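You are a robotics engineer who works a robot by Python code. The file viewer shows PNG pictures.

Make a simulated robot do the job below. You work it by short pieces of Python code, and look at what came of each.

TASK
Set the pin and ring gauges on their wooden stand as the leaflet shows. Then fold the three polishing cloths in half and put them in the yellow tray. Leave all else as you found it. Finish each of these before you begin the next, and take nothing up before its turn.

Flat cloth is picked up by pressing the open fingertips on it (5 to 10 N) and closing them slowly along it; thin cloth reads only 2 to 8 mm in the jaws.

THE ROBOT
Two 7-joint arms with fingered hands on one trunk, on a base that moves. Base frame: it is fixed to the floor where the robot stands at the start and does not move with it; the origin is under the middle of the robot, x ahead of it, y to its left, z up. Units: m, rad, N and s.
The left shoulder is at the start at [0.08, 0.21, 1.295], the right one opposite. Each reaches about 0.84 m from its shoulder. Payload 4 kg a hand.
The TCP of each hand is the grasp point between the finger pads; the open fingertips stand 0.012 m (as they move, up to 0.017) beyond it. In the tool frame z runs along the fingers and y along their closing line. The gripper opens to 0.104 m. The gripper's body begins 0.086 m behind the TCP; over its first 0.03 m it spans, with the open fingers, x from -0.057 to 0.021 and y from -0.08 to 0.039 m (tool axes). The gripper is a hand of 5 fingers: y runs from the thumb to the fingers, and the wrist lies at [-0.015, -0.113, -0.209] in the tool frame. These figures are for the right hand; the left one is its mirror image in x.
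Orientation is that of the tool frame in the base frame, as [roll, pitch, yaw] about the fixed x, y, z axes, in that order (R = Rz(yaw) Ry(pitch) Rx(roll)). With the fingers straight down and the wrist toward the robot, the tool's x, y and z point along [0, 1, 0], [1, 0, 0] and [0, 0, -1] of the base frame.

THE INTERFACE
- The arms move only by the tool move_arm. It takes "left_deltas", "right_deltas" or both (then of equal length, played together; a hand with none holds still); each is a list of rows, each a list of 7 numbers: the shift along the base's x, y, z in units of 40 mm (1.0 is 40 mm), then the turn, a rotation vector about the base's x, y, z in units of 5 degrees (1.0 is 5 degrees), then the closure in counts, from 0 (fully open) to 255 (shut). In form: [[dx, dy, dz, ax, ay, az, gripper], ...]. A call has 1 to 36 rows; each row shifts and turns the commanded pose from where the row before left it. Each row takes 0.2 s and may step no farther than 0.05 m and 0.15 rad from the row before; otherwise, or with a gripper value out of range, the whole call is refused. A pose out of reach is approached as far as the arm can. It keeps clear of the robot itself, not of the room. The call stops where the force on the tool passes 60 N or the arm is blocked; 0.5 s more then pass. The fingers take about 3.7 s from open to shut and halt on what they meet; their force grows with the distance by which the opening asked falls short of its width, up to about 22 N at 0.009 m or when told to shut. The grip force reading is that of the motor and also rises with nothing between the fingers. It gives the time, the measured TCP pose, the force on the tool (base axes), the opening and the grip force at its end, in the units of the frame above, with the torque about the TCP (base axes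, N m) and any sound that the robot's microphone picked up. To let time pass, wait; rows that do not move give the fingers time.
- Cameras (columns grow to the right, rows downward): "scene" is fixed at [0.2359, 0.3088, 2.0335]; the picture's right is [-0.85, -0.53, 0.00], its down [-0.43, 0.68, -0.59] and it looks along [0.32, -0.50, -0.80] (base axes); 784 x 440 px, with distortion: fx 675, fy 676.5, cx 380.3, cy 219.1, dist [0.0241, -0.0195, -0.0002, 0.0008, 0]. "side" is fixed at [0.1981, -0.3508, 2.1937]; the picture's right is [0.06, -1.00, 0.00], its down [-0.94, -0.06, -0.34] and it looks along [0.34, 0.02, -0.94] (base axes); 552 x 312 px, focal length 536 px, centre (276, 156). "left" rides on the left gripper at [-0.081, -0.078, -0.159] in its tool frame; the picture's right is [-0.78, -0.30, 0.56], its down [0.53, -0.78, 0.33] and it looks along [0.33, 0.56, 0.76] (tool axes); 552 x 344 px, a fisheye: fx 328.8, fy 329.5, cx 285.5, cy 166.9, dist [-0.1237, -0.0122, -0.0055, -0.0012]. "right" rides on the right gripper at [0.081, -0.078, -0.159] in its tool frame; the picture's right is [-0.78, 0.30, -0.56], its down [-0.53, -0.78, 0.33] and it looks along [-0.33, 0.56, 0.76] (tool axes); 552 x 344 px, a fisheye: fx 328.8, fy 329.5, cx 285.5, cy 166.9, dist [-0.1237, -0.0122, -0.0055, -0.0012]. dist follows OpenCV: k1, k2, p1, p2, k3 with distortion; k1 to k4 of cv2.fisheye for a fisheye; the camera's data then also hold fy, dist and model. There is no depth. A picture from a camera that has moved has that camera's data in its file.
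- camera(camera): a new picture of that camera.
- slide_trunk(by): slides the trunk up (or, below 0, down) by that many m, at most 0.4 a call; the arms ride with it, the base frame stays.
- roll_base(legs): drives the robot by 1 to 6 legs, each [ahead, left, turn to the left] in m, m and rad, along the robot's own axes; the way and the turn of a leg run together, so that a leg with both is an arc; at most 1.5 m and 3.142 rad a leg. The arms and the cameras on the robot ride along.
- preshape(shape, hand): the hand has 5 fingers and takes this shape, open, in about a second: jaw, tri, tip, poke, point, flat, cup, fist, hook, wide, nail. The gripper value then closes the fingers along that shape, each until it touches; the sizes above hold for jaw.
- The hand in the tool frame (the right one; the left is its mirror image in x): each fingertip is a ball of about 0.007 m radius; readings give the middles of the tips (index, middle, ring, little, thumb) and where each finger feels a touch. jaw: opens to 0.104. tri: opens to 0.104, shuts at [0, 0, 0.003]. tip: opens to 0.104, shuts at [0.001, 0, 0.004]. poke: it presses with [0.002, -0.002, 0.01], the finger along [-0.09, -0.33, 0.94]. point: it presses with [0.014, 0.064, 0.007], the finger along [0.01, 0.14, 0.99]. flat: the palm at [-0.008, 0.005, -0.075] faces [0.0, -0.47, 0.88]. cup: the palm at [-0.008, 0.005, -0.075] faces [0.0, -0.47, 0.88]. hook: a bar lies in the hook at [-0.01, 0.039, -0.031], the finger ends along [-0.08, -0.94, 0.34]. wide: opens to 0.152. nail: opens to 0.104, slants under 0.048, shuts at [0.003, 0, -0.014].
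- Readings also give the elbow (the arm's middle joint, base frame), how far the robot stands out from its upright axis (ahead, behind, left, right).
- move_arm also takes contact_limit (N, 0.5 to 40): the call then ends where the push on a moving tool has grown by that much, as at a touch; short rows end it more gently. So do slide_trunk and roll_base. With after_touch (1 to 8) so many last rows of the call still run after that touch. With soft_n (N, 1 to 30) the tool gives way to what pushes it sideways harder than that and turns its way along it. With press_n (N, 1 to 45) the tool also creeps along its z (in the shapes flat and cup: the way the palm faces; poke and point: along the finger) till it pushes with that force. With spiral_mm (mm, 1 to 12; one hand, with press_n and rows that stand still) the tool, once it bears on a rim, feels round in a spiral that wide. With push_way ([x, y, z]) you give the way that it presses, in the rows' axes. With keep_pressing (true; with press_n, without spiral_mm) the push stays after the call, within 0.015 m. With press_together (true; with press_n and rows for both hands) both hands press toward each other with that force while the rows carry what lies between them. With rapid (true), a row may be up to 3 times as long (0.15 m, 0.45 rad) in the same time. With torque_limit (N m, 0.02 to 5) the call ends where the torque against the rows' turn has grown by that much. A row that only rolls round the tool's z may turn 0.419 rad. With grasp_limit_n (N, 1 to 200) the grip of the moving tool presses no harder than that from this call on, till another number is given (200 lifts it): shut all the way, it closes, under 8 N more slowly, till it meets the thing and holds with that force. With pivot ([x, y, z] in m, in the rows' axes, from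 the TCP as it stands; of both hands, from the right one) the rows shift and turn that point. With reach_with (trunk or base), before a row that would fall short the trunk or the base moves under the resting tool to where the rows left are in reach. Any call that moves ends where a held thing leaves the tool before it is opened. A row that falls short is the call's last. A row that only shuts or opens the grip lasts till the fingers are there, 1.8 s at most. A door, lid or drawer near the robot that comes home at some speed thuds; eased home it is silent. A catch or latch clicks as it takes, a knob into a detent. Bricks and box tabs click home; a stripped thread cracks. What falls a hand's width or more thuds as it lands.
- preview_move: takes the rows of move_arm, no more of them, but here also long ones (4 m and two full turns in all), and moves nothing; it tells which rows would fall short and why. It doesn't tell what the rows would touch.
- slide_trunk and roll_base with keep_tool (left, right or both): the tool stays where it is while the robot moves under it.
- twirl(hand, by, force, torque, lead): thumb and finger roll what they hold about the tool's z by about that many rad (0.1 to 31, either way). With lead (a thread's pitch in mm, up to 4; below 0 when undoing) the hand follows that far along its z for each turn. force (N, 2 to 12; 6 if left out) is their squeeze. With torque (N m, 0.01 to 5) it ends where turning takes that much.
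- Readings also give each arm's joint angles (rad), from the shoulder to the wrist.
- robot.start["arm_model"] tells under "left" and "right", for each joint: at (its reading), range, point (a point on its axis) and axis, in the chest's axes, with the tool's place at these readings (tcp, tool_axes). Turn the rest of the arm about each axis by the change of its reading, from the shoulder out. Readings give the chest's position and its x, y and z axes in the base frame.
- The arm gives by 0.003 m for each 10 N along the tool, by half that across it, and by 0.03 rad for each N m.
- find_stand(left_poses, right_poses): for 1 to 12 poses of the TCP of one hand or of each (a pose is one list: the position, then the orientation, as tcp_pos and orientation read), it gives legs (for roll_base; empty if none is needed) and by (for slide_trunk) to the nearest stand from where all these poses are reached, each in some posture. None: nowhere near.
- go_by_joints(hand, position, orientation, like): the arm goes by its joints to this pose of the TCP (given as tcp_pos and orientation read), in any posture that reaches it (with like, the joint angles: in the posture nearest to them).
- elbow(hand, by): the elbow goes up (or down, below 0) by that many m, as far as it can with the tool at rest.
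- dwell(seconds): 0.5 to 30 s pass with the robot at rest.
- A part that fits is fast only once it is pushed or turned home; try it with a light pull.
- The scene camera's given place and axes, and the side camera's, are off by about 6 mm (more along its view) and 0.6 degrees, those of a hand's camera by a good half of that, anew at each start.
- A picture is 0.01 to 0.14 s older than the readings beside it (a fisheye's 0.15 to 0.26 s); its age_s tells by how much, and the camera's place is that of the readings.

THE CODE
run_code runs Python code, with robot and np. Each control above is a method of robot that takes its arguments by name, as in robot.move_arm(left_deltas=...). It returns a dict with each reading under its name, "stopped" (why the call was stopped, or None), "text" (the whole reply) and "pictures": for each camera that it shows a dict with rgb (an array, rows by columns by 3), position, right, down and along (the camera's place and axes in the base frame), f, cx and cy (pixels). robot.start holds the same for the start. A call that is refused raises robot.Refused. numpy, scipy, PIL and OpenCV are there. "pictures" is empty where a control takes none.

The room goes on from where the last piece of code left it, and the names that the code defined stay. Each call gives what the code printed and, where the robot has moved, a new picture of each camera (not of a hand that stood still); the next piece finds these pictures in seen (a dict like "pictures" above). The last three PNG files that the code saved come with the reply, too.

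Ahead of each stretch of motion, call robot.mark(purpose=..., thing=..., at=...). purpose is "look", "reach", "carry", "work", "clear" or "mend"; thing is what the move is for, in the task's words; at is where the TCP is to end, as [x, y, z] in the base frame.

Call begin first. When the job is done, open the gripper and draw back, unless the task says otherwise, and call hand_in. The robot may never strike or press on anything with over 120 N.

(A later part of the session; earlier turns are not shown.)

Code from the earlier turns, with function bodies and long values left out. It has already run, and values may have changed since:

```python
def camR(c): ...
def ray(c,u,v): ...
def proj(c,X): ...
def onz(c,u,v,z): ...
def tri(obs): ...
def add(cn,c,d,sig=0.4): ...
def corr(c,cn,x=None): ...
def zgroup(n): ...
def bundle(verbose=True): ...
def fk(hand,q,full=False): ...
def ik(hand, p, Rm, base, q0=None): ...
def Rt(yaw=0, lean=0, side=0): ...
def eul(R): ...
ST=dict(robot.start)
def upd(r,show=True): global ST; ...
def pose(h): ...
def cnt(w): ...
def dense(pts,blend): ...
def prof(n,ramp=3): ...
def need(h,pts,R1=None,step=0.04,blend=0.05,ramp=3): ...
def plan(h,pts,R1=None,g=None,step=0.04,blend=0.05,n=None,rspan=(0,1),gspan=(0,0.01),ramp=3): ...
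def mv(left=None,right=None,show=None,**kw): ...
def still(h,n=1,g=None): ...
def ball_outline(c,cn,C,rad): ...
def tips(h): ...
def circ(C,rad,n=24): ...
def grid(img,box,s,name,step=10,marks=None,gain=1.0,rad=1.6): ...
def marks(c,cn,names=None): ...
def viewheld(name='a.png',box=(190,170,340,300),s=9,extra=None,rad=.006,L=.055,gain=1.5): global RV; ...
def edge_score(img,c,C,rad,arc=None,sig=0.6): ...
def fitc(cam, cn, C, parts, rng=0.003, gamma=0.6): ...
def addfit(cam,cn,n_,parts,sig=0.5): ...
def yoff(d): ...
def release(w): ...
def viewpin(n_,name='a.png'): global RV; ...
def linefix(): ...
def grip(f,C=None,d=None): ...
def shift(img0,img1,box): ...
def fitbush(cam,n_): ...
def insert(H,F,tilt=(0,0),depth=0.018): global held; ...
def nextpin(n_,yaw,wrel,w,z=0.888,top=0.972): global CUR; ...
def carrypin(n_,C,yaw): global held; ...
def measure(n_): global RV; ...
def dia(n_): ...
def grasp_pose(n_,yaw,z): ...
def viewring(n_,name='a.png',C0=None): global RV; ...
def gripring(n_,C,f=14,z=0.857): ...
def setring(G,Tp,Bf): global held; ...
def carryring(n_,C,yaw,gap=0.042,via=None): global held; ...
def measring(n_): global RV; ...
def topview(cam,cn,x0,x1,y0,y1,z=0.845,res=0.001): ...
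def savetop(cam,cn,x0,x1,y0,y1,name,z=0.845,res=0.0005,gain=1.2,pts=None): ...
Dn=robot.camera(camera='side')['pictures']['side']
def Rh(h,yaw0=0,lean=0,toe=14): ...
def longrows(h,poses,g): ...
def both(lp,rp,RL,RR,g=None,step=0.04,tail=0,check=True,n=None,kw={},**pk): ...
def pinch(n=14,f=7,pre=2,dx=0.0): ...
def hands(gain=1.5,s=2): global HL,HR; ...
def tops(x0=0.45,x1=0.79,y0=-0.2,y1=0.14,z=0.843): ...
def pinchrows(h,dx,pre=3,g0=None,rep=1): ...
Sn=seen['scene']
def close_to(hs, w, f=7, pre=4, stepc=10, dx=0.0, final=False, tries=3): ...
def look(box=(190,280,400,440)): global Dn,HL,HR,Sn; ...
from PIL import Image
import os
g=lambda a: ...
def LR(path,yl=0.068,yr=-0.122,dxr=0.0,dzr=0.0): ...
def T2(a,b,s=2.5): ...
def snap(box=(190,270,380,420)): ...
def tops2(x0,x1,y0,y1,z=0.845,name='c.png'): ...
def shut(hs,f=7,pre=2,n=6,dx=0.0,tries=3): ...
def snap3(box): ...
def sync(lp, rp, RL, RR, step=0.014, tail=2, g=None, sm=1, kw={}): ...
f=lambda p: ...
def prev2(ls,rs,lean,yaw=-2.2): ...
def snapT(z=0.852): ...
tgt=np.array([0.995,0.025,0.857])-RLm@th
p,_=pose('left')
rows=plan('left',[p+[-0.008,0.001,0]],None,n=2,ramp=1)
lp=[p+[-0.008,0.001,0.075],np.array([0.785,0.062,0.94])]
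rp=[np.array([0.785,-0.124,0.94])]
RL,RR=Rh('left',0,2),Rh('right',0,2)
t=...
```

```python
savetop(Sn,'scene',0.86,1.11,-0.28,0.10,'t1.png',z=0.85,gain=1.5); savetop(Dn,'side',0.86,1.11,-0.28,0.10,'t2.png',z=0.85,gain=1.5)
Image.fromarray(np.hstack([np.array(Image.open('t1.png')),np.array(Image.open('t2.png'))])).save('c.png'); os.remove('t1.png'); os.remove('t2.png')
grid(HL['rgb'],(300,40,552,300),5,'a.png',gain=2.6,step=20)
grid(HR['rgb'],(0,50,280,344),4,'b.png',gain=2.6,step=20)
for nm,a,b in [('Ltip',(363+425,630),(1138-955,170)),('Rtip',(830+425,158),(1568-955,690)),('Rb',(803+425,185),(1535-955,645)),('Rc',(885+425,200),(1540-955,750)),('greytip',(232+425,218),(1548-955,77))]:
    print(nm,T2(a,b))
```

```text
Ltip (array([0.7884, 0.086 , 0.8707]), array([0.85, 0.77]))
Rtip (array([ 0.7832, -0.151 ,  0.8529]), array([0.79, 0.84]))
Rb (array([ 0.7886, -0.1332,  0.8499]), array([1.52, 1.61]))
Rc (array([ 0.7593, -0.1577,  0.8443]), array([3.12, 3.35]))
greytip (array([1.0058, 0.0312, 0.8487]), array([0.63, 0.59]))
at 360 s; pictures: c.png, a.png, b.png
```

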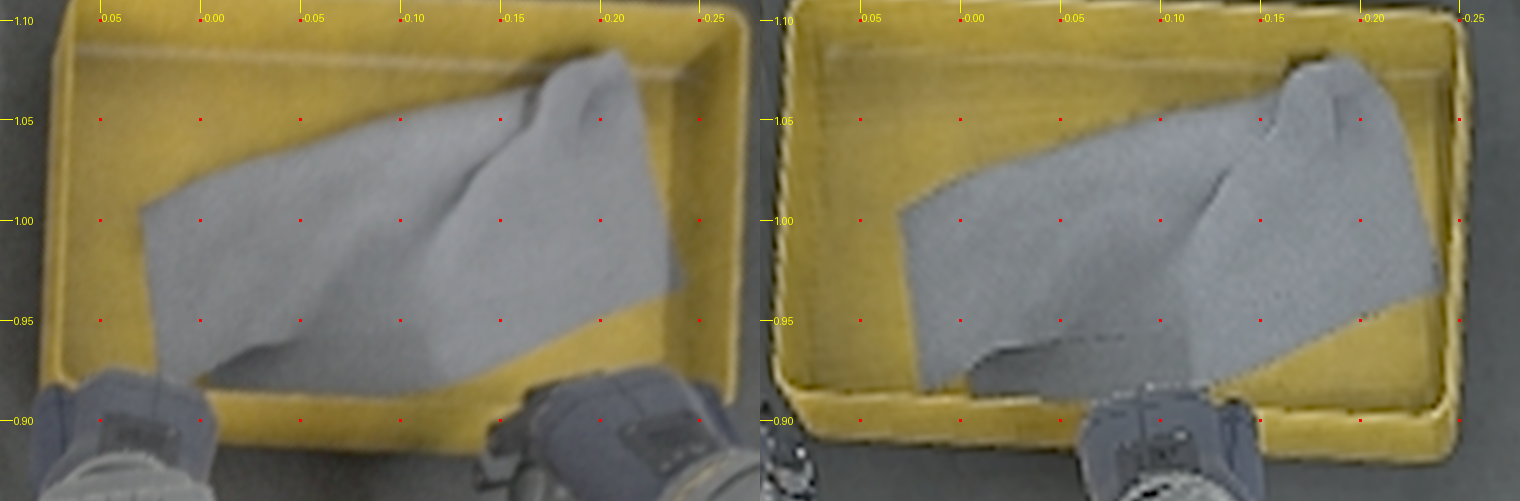

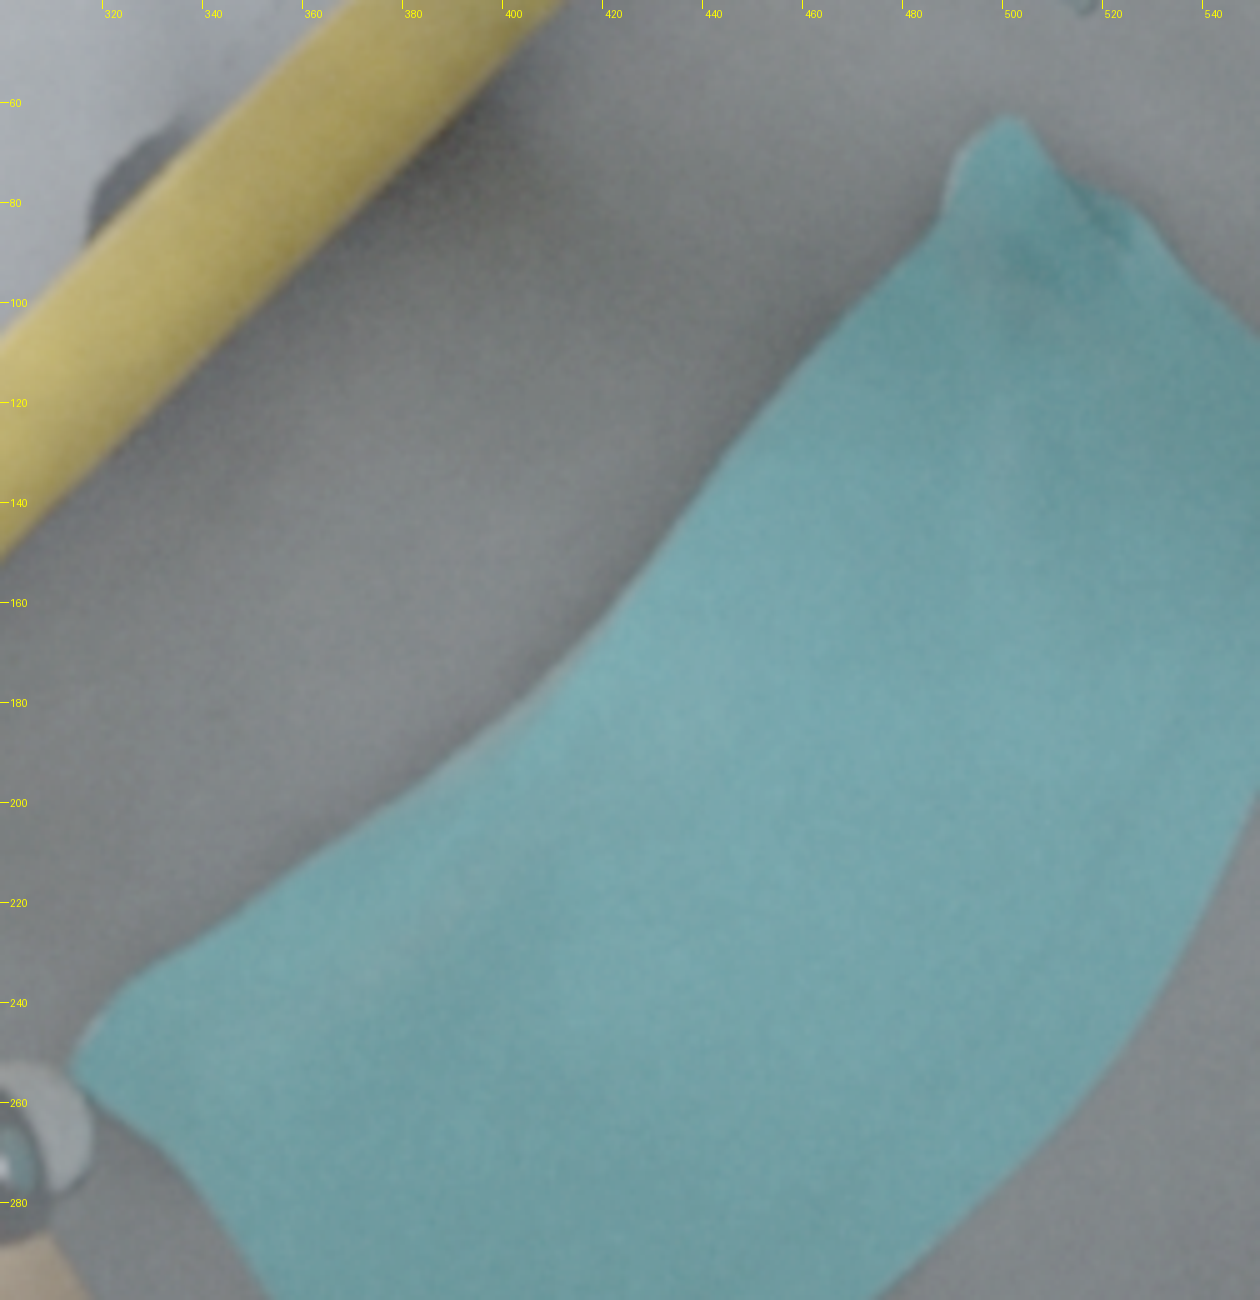

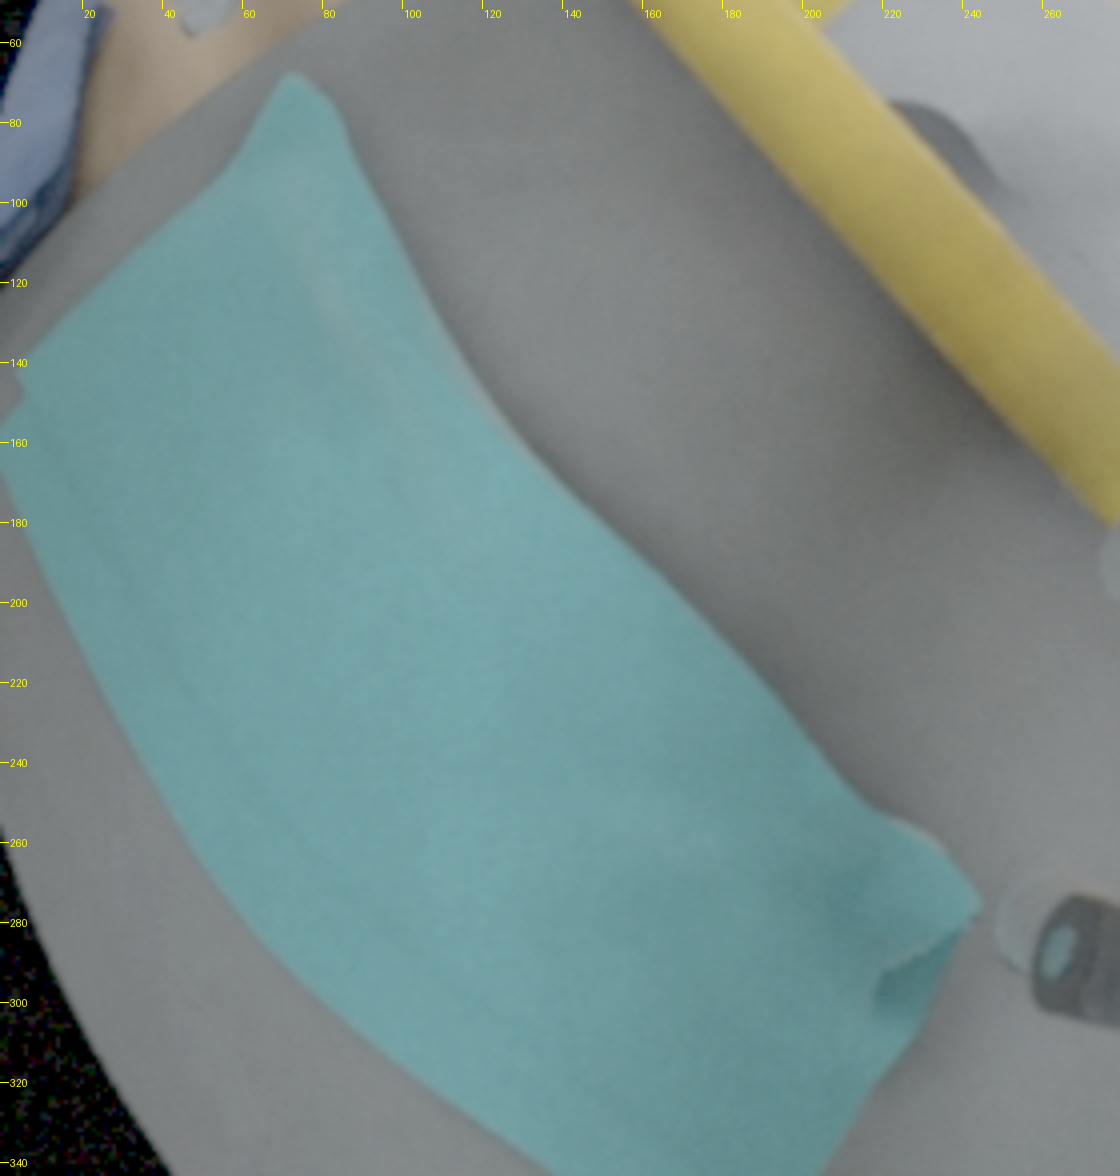

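```python
L=np.array([0.783,0.071,0.8555]); Rr=np.array([0.779,-0.109,0.8555])
robot.mark(purpose='reach',thing='teal polishing cloth',at=list(L))
r=both([L+[0,0,0.035],L],[Rr+[0,0,0.035],Rr],RL,RR,step=0.02,tail=1,blend=0.03)
print(np.round(tips('left'),4)); print(np.round(tips('right'),4)); print(ST['left_touch'],ST['right_touch'])
snap((190,270,380,420))
```

```text
stopped: None | t 362.4
left [0.7826 0.0707 0.8556] [ 3.108 -0.007  1.325] F [-0.4, -0.9, 1.1] T [0.15, 0.03, 0.12] w 0.044 gf 0.1
right [ 0.7787 -0.1095  0.8555] [3.11  0.002 1.819] F [-0.5, 1.3, 1.0] T [-0.15, 0.17, 0.0] w 0.0438 gf 0.0
   left joints allow a turn about the tool's z of : [3.142, -2.793]
   right joints allow a turn about the tool's z of : [2.094, -2.443]
   stops so far : 1, the hardest at 91 N
[[0.8101 0.0581 0.8523]
 [0.8144 0.0738 0.8528]
 [0.8192 0.0904 0.856 ]
 [0.8231 0.1036 0.8686]
 [0.754  0.0779 0.8516]]
[[ 0.8066 -0.0967  0.8523]
 [ 0.8105 -0.1129  0.8538]
 [ 0.8145 -0.1287  0.8569]
 [ 0.8197 -0.1433  0.8689]
 [ 0.7496 -0.1159  0.8516]]
[None, None, None, None, [-0.0044, -0.0323, 0.0121]] [[0.0093, 0.0121, 0.0108], None, None, None, None]
at 362 s; pictures: scene, right, left, side, c.png, a.png, b.png
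```

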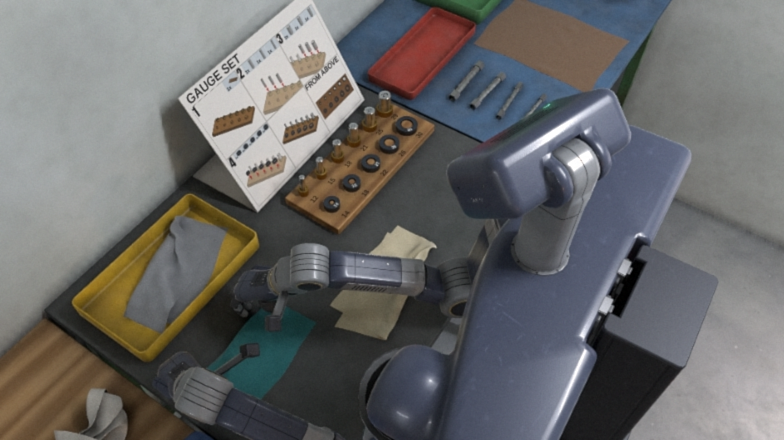

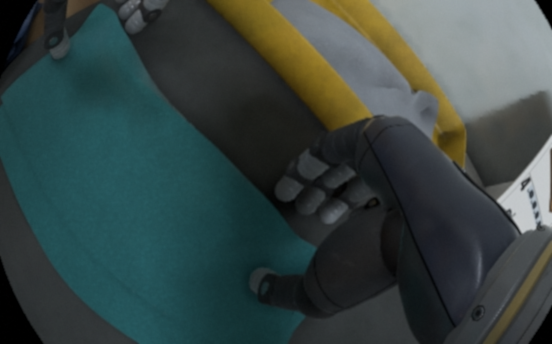

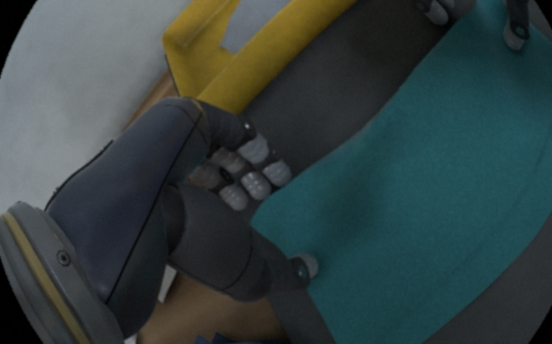

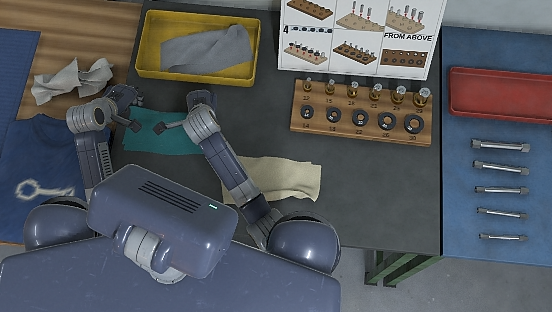

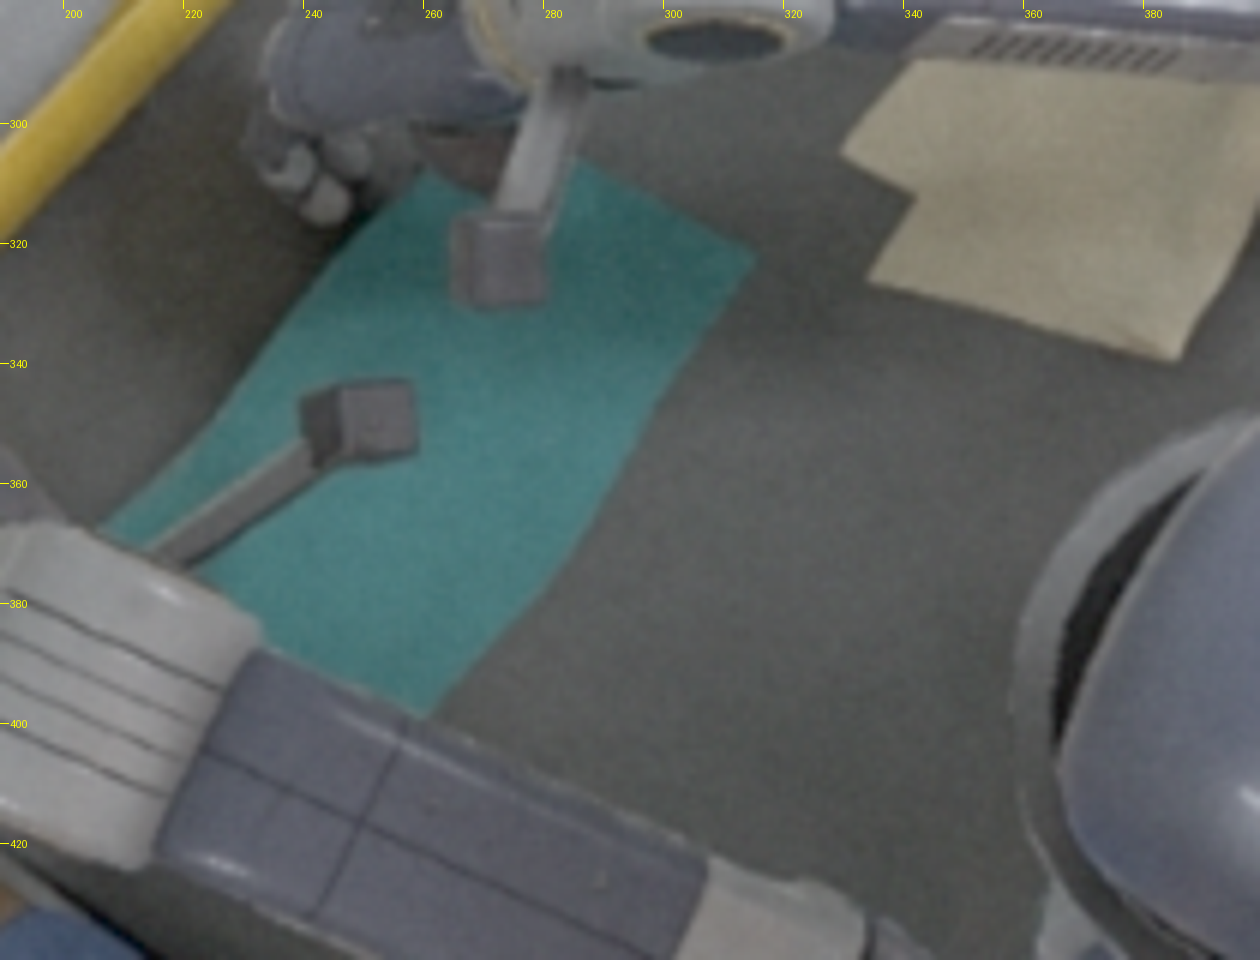

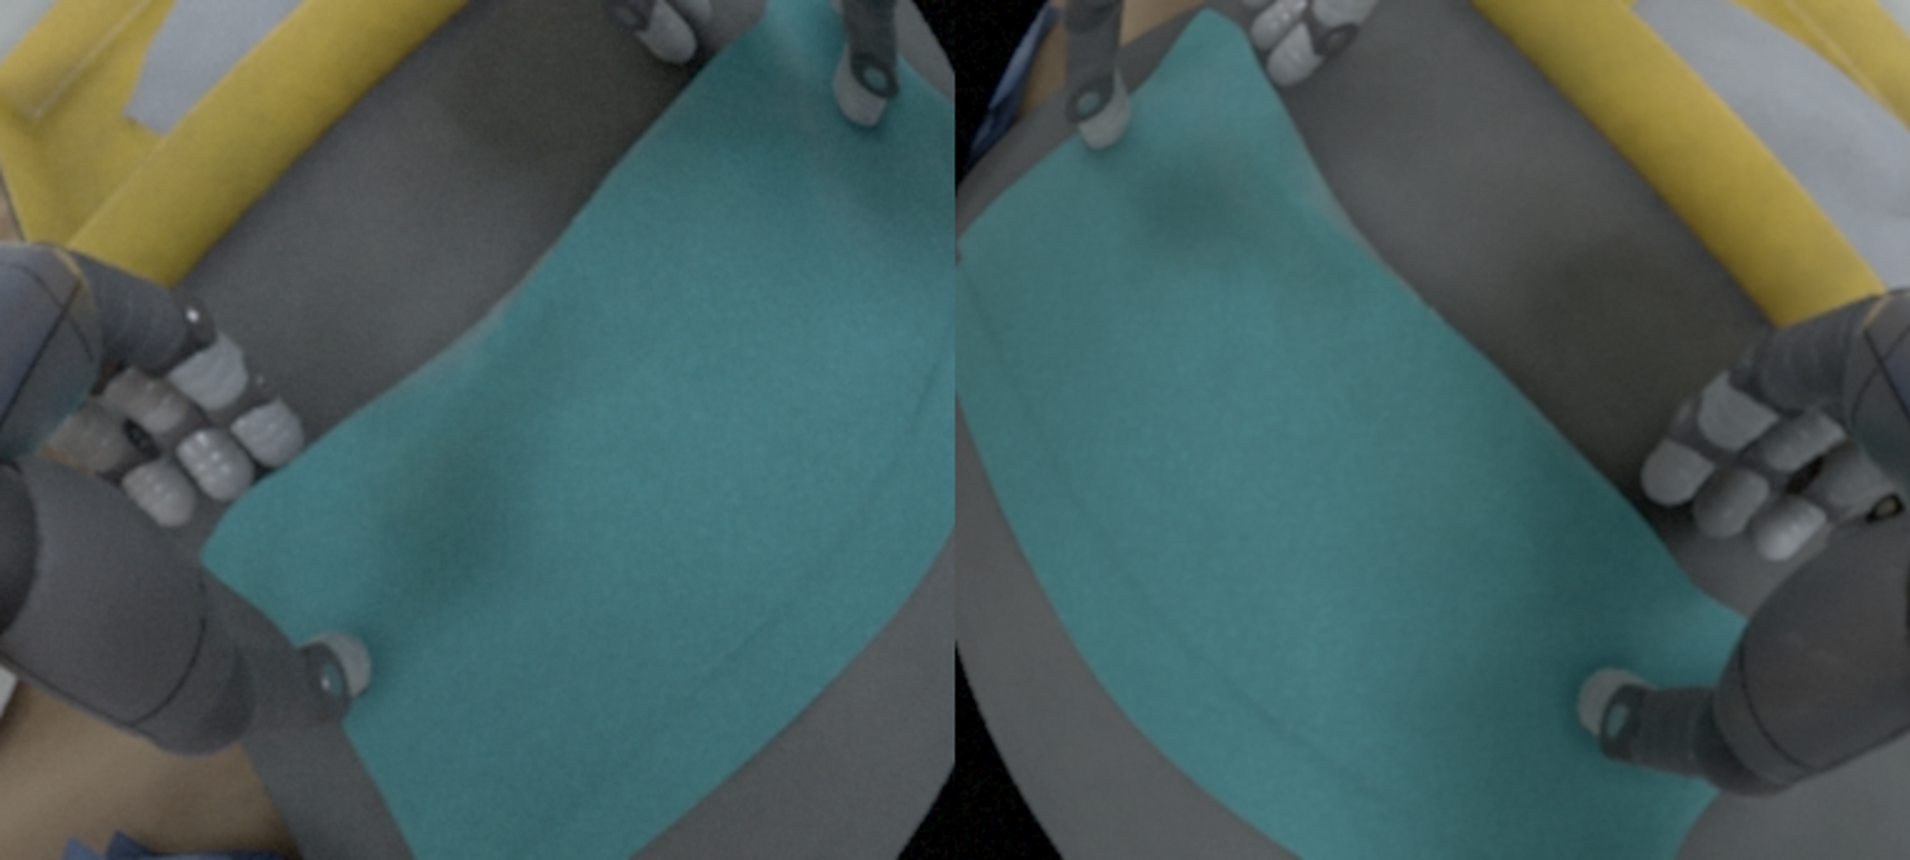

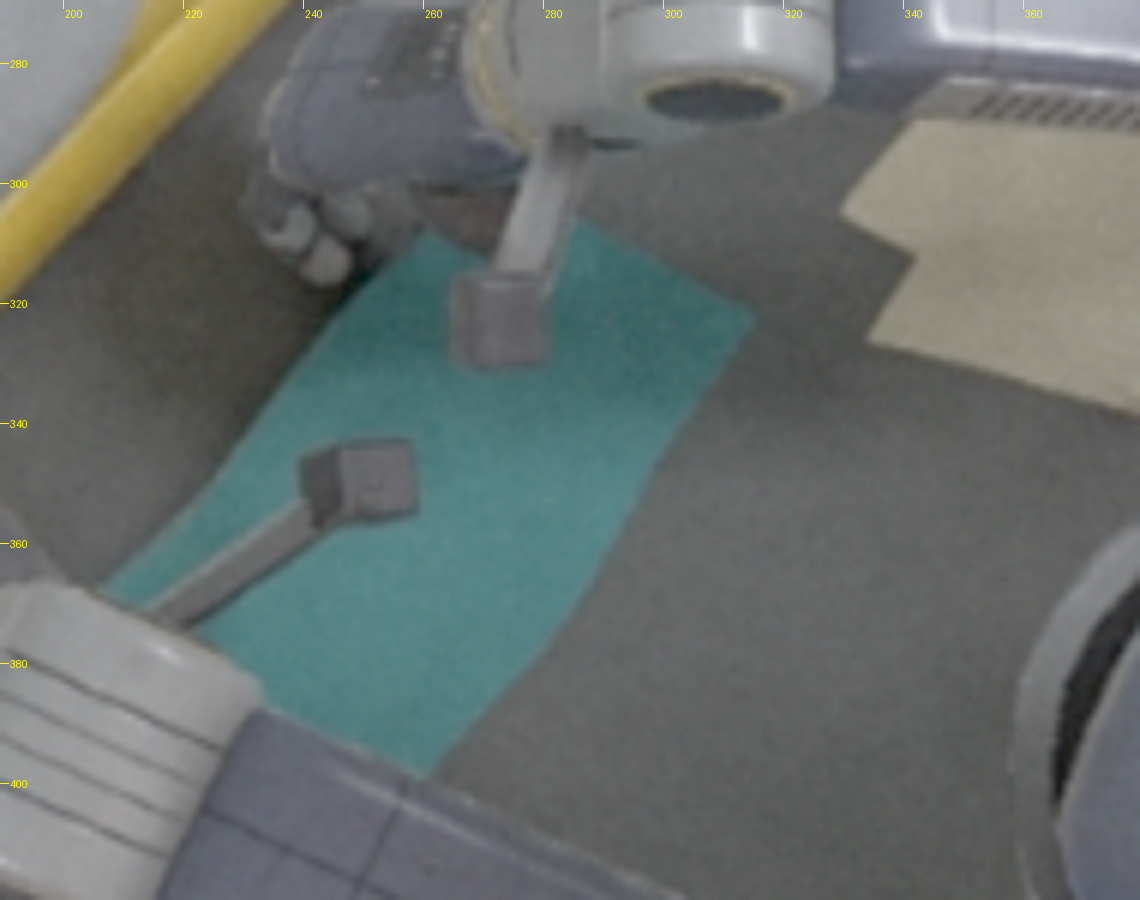

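```python
robot.mark(purpose='reach',thing='teal polishing cloth',at=list(L))
c=[[0,0,0,0,0,0,gv] for gv in (175,198,221)]
c+=[[0,0,0.025,0,0,0,240],[0,0,0.04,0,0,0,255],[0,0,0.04,0,0,0,255],[0,0,0.05,0,0,0,255],[0,0,0.05,0,0,0,255],[0,0,0.1,0,0,0,255]]
r=mv(c,c)
snap((190,270,380,420))
```

```text
stopped: None | t 365.7
left [0.7827 0.0709 0.8677] [ 3.108 -0.009  1.325] F [-0.7, -1.1, -0.4] T [0.17, -0.02, 0.07] w 0.0042 gf 21.7
right [ 0.7782 -0.1092  0.8676] [3.11  0.002 1.819] F [-0.5, 1.1, 0.5] T [-0.04, 0.14, -0.07] w 0.0052 gf 21.5
   left joints allow a turn about the tool's z of : [3.142, -2.618]
   right joints allow a turn about the tool's z of : [2.094, -2.443]
   stops so far : 1, the hardest at 91 N
at 366 s; pictures: scene, right, left, side, c.png, a.png, b.png
```

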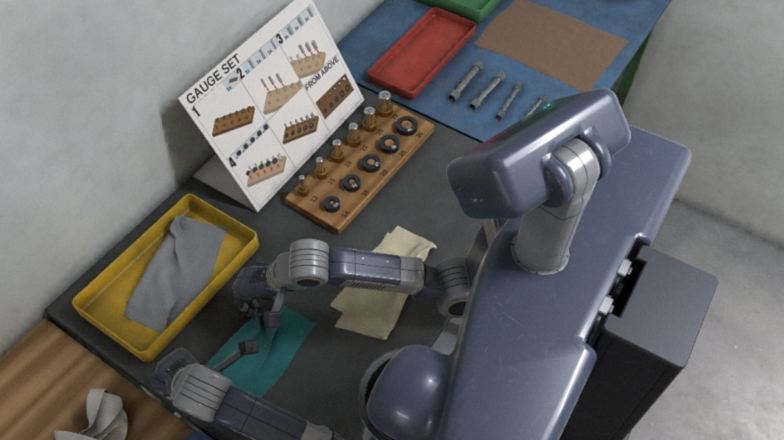

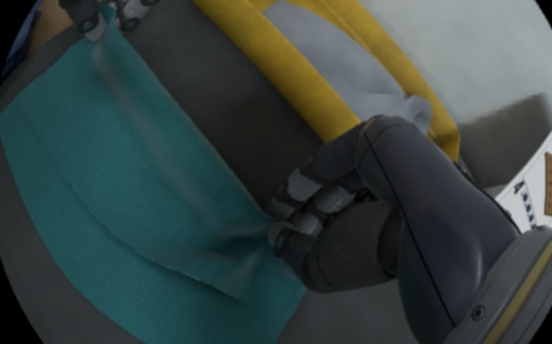

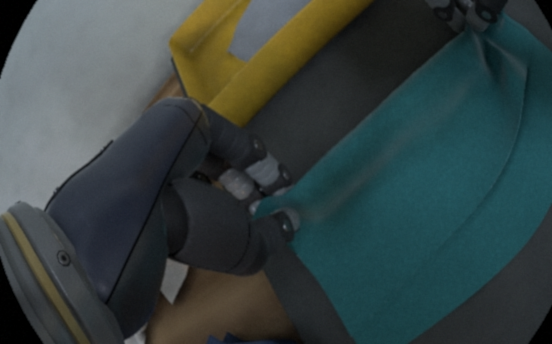

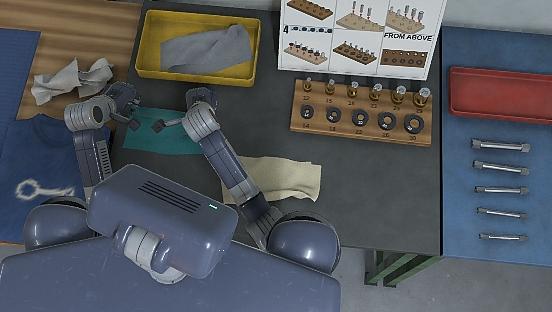

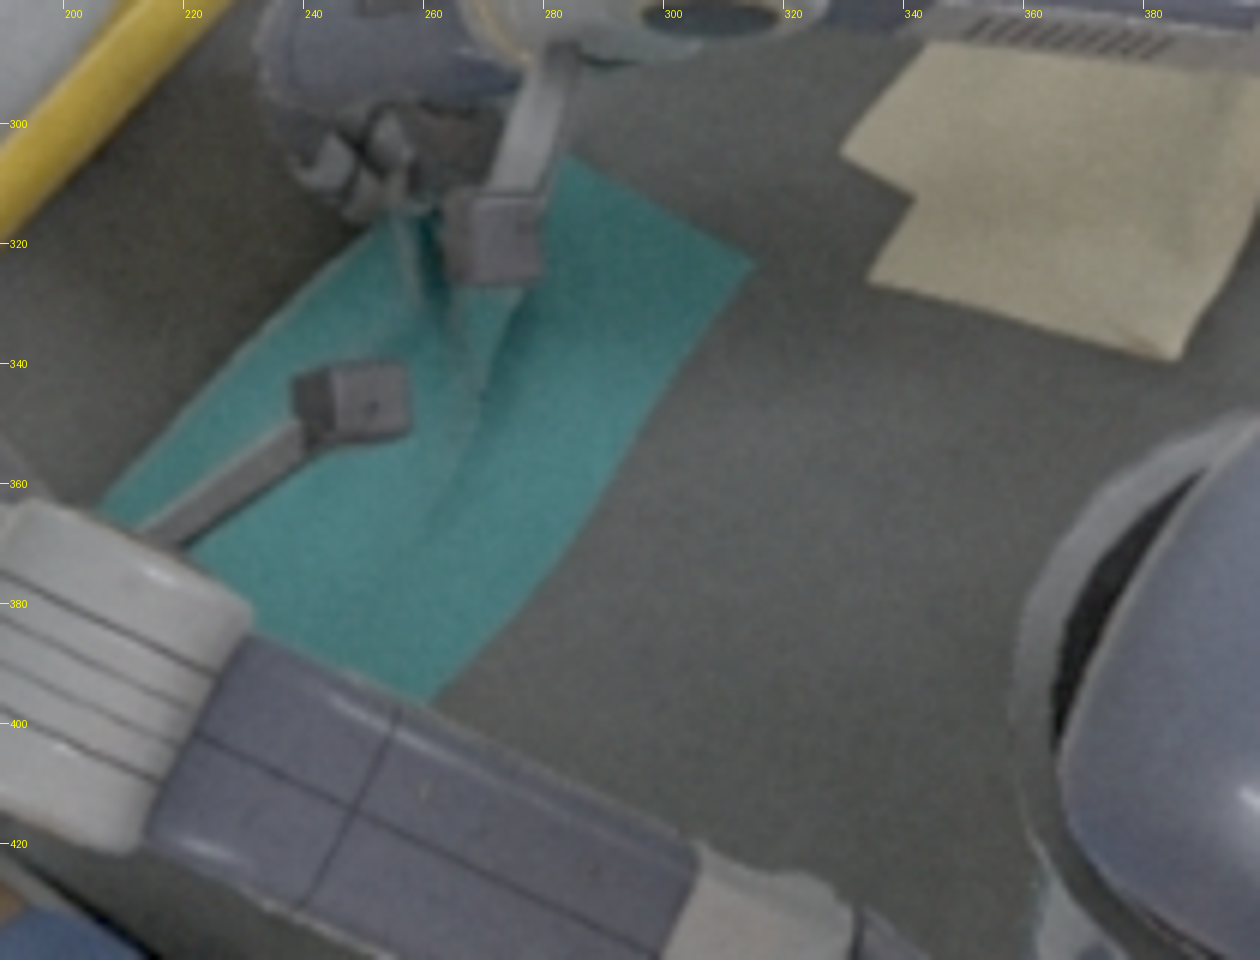

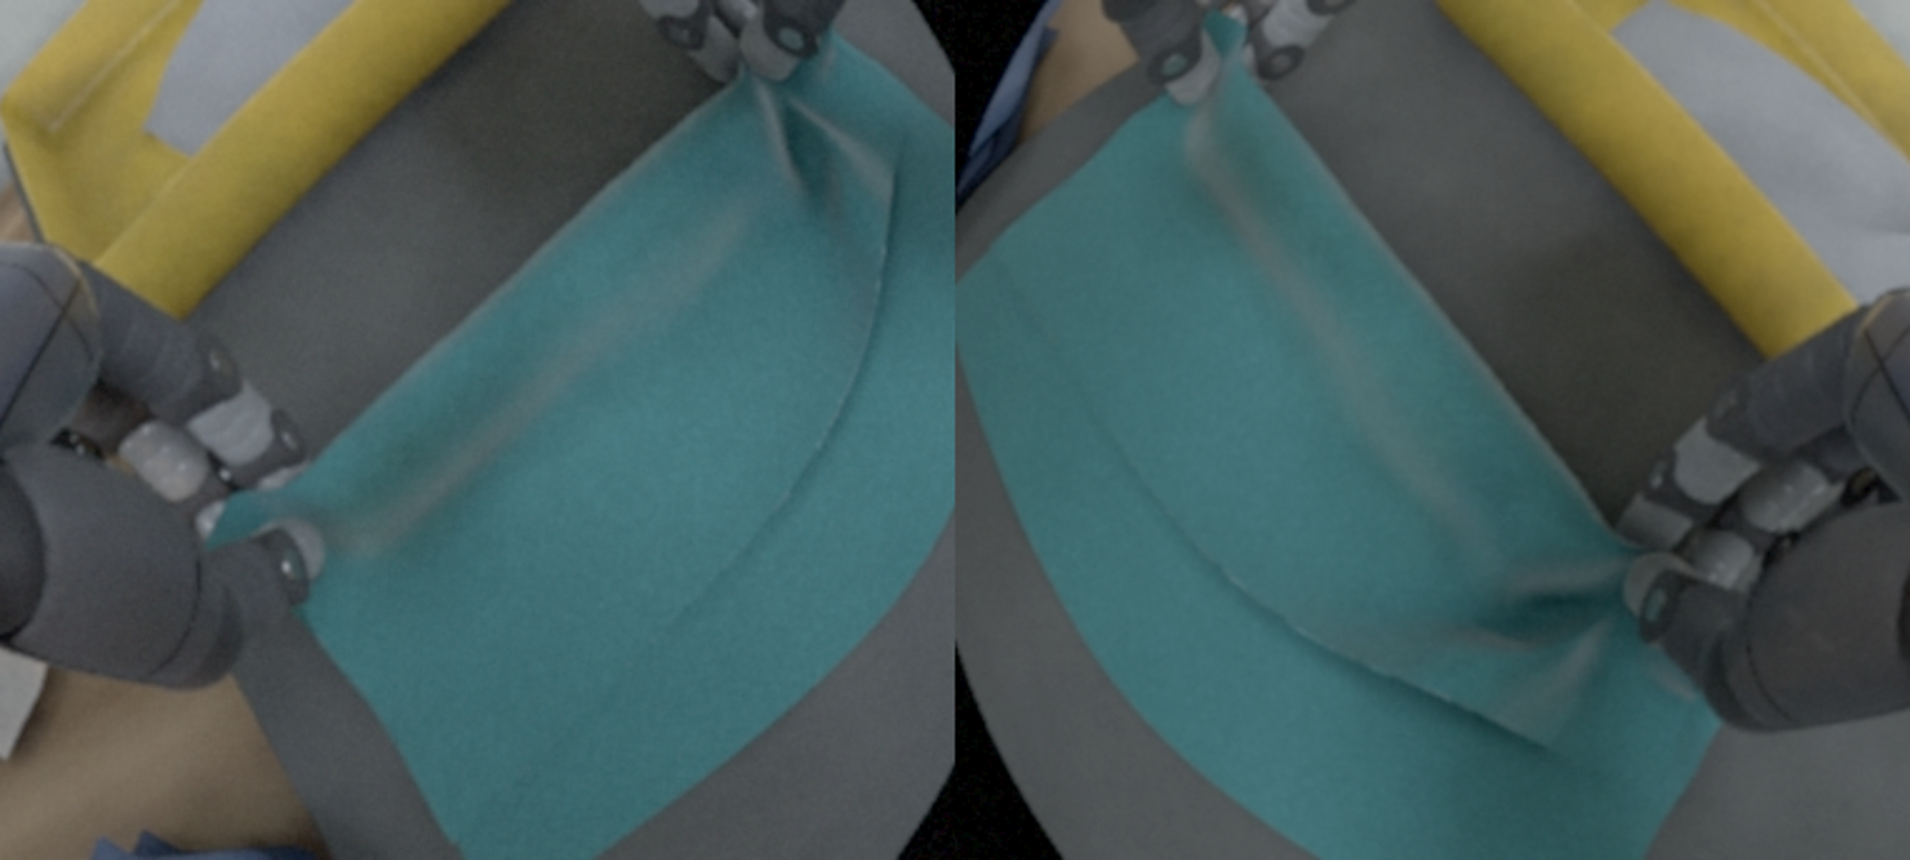

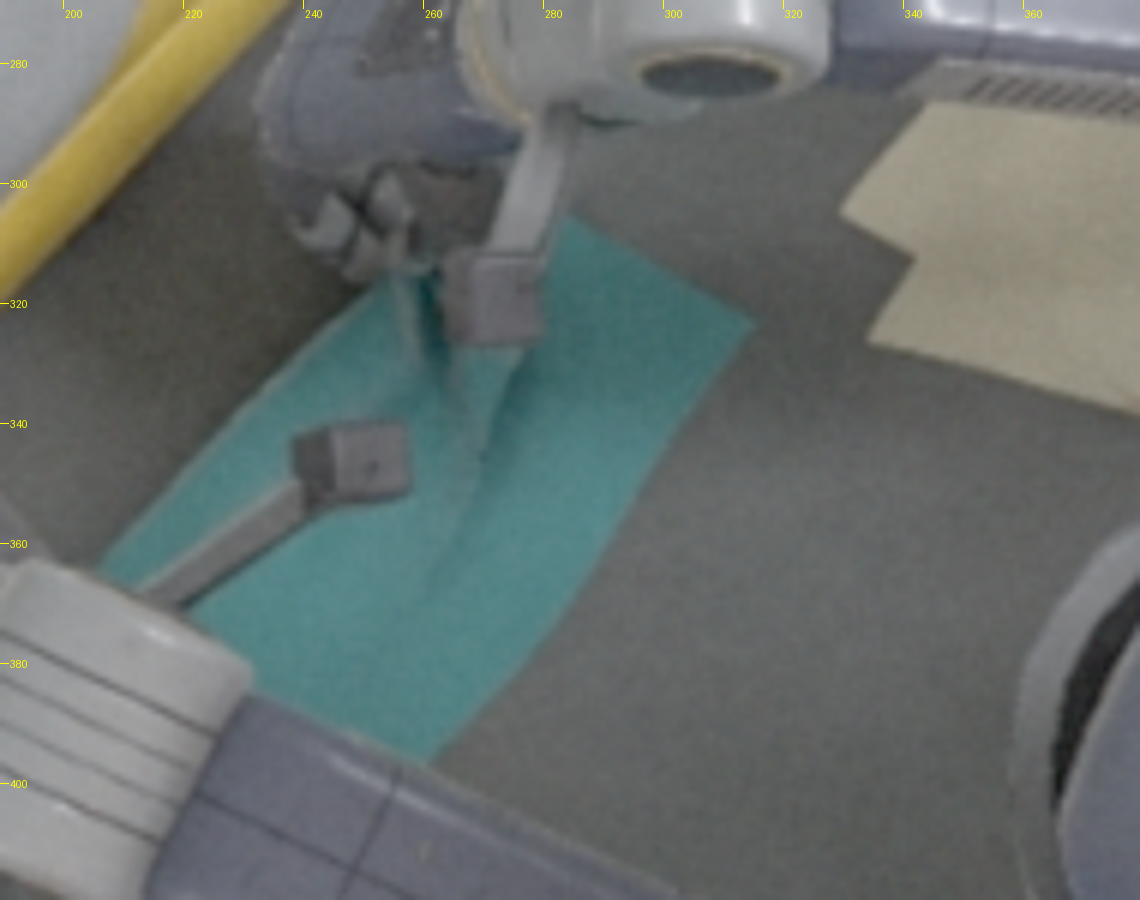

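```python
print('topR',T2((897+425,160),(1560-955,752)))
tops2(0.64,0.84,-0.2,0.13,z=0.848)
grid(HL['rgb'],(420,0,552,140),8,'a.png',gain=2.6,step=20)
grid(HR['rgb'],(150,190,340,344),7,'b.png',gain=2.6,step=20)
```

```text
topR (array([ 0.7369, -0.1235,  0.8394]), array([1.26, 1.39]))
at 366 s; pictures: c.png, a.png, b.png
```

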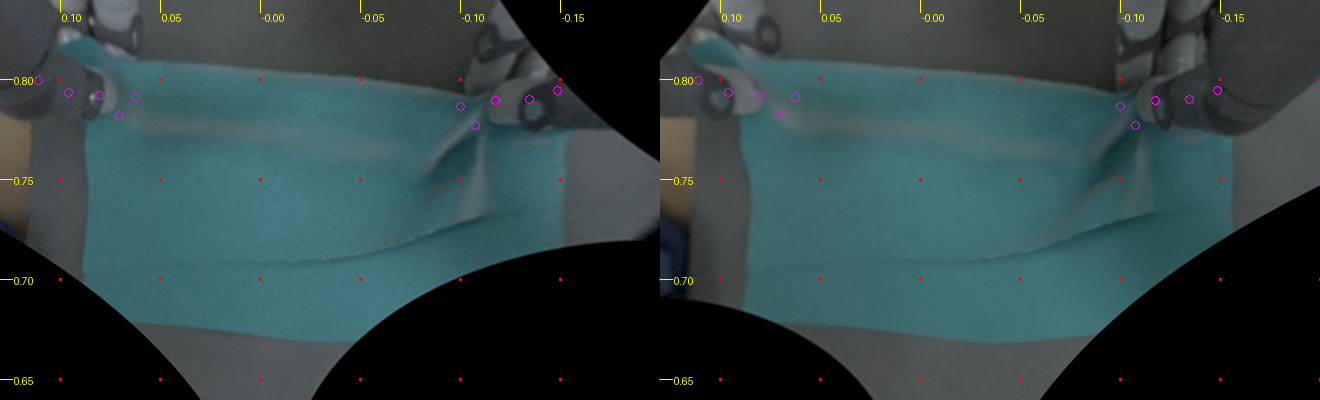

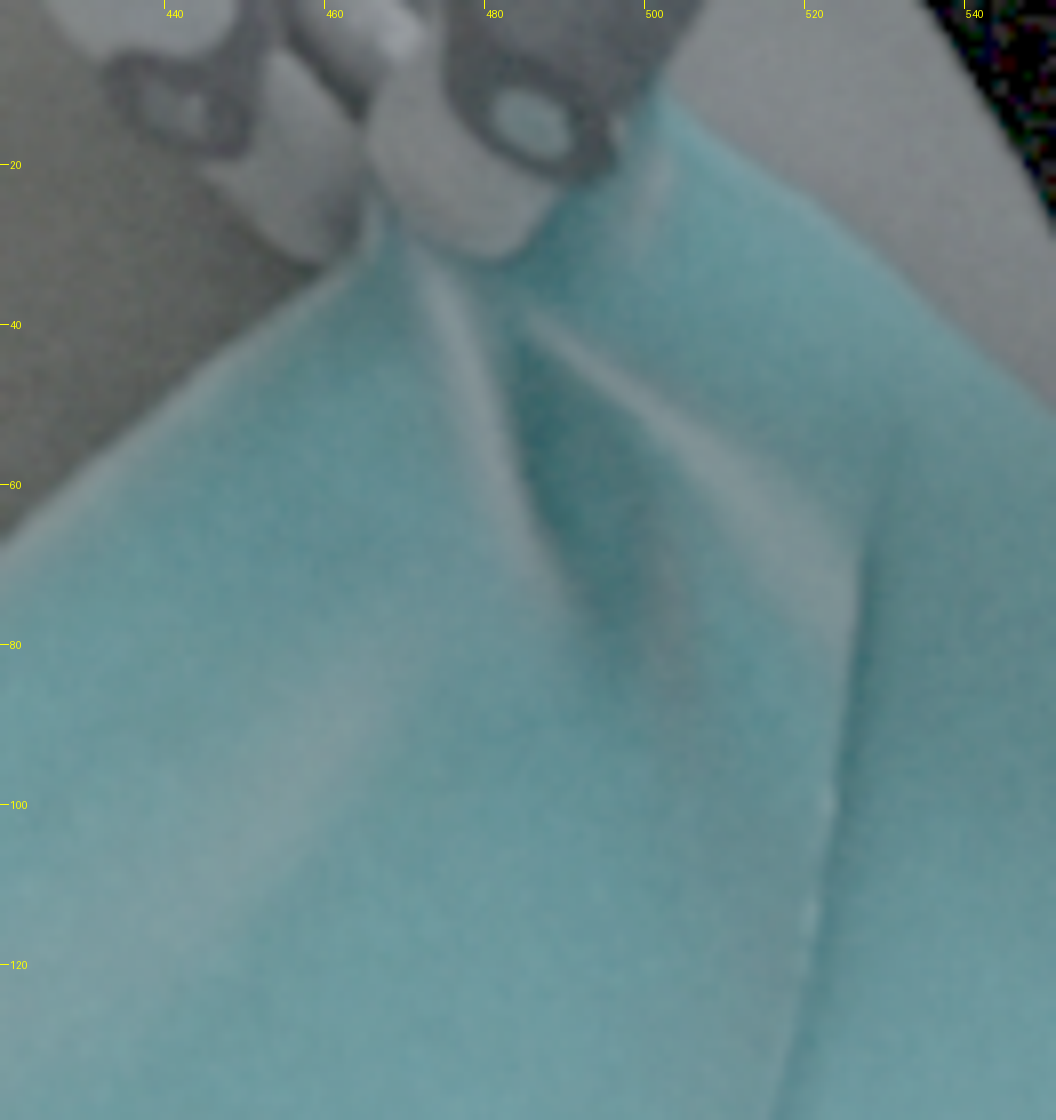

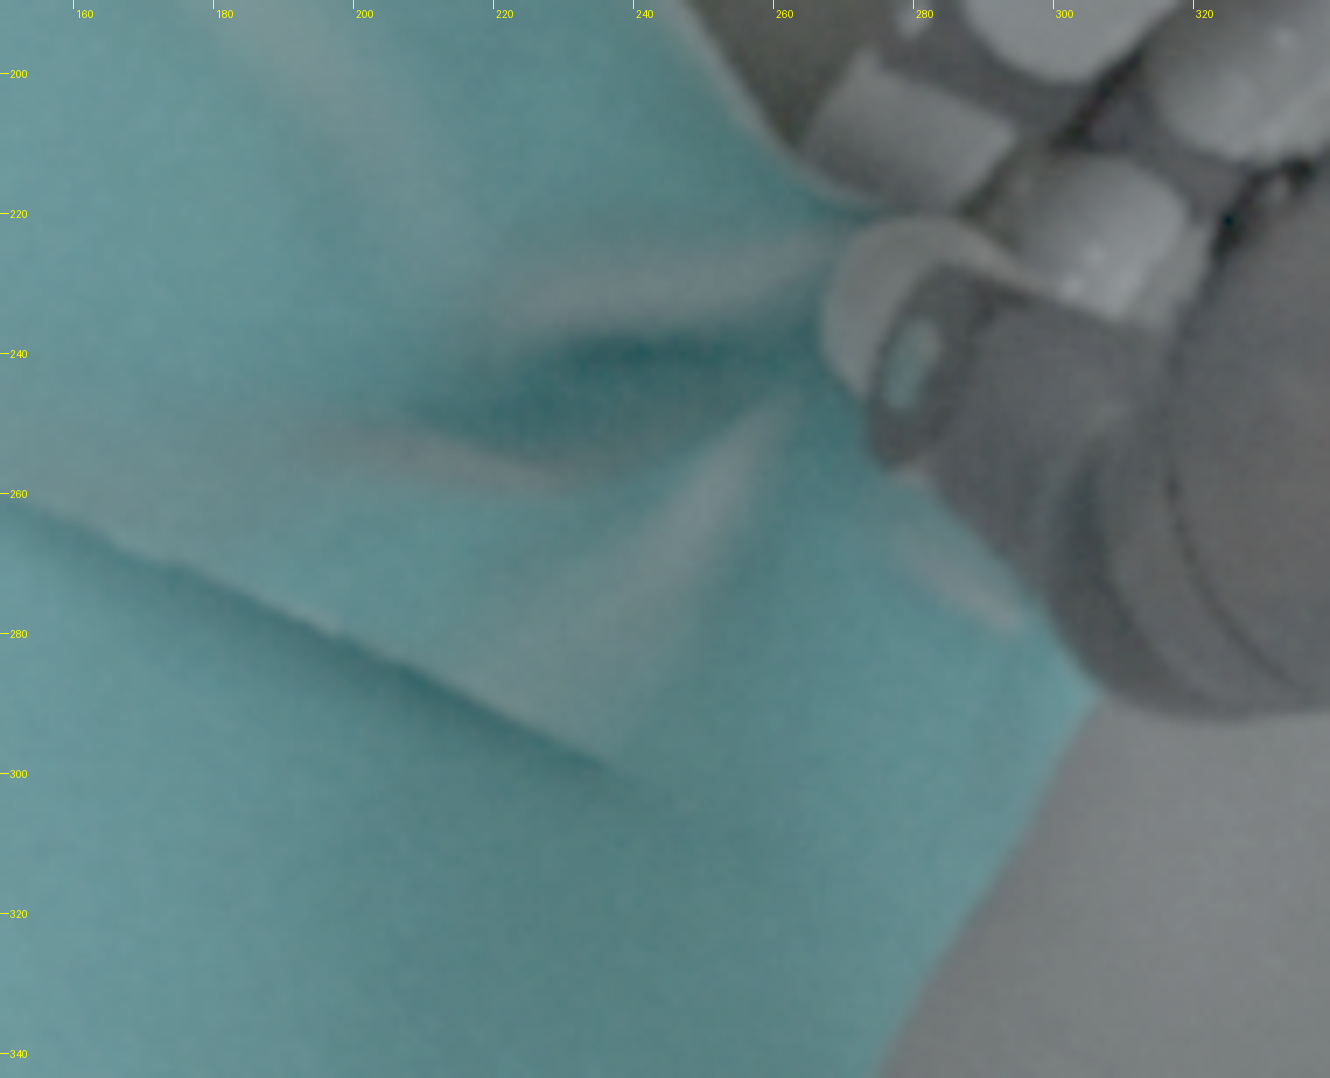

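```python
p,_=pose('right')
q=p+[-0.042,0.003,-0.001]
robot.mark(purpose='mend',thing='teal polishing cloth',at=list(np.round(q,3)))
rows=plan('right',[q],None,n=6,ramp=2)
t=robot.preview_move(right_deltas=rows)['text']; print(t[:100])
if t.startswith('every row'):
    mv(right=rows+still('right',1))
    snap((190,270,380,420)); tops2(0.64,0.84,-0.2,0.13,z=0.848)
```

```text
every row is in reach
right fingertips at the last pose, as now bent (base frame): [[0.746, -0.096, 
stopped: None | t 367.5
right [ 0.7369 -0.1061  0.8666] [3.108 0.002 1.819] F [-0.2, 0.0, 1.2] T [0.19, -0.01, 0.06] w 0.0046 gf 21.8
   right joints allow a turn about the tool's z of : [2.618, -3.491]
   stops so far : 1, the hardest at 91 N
at 368 s; pictures: scene, right, side, a.png, b.png, c.png
```

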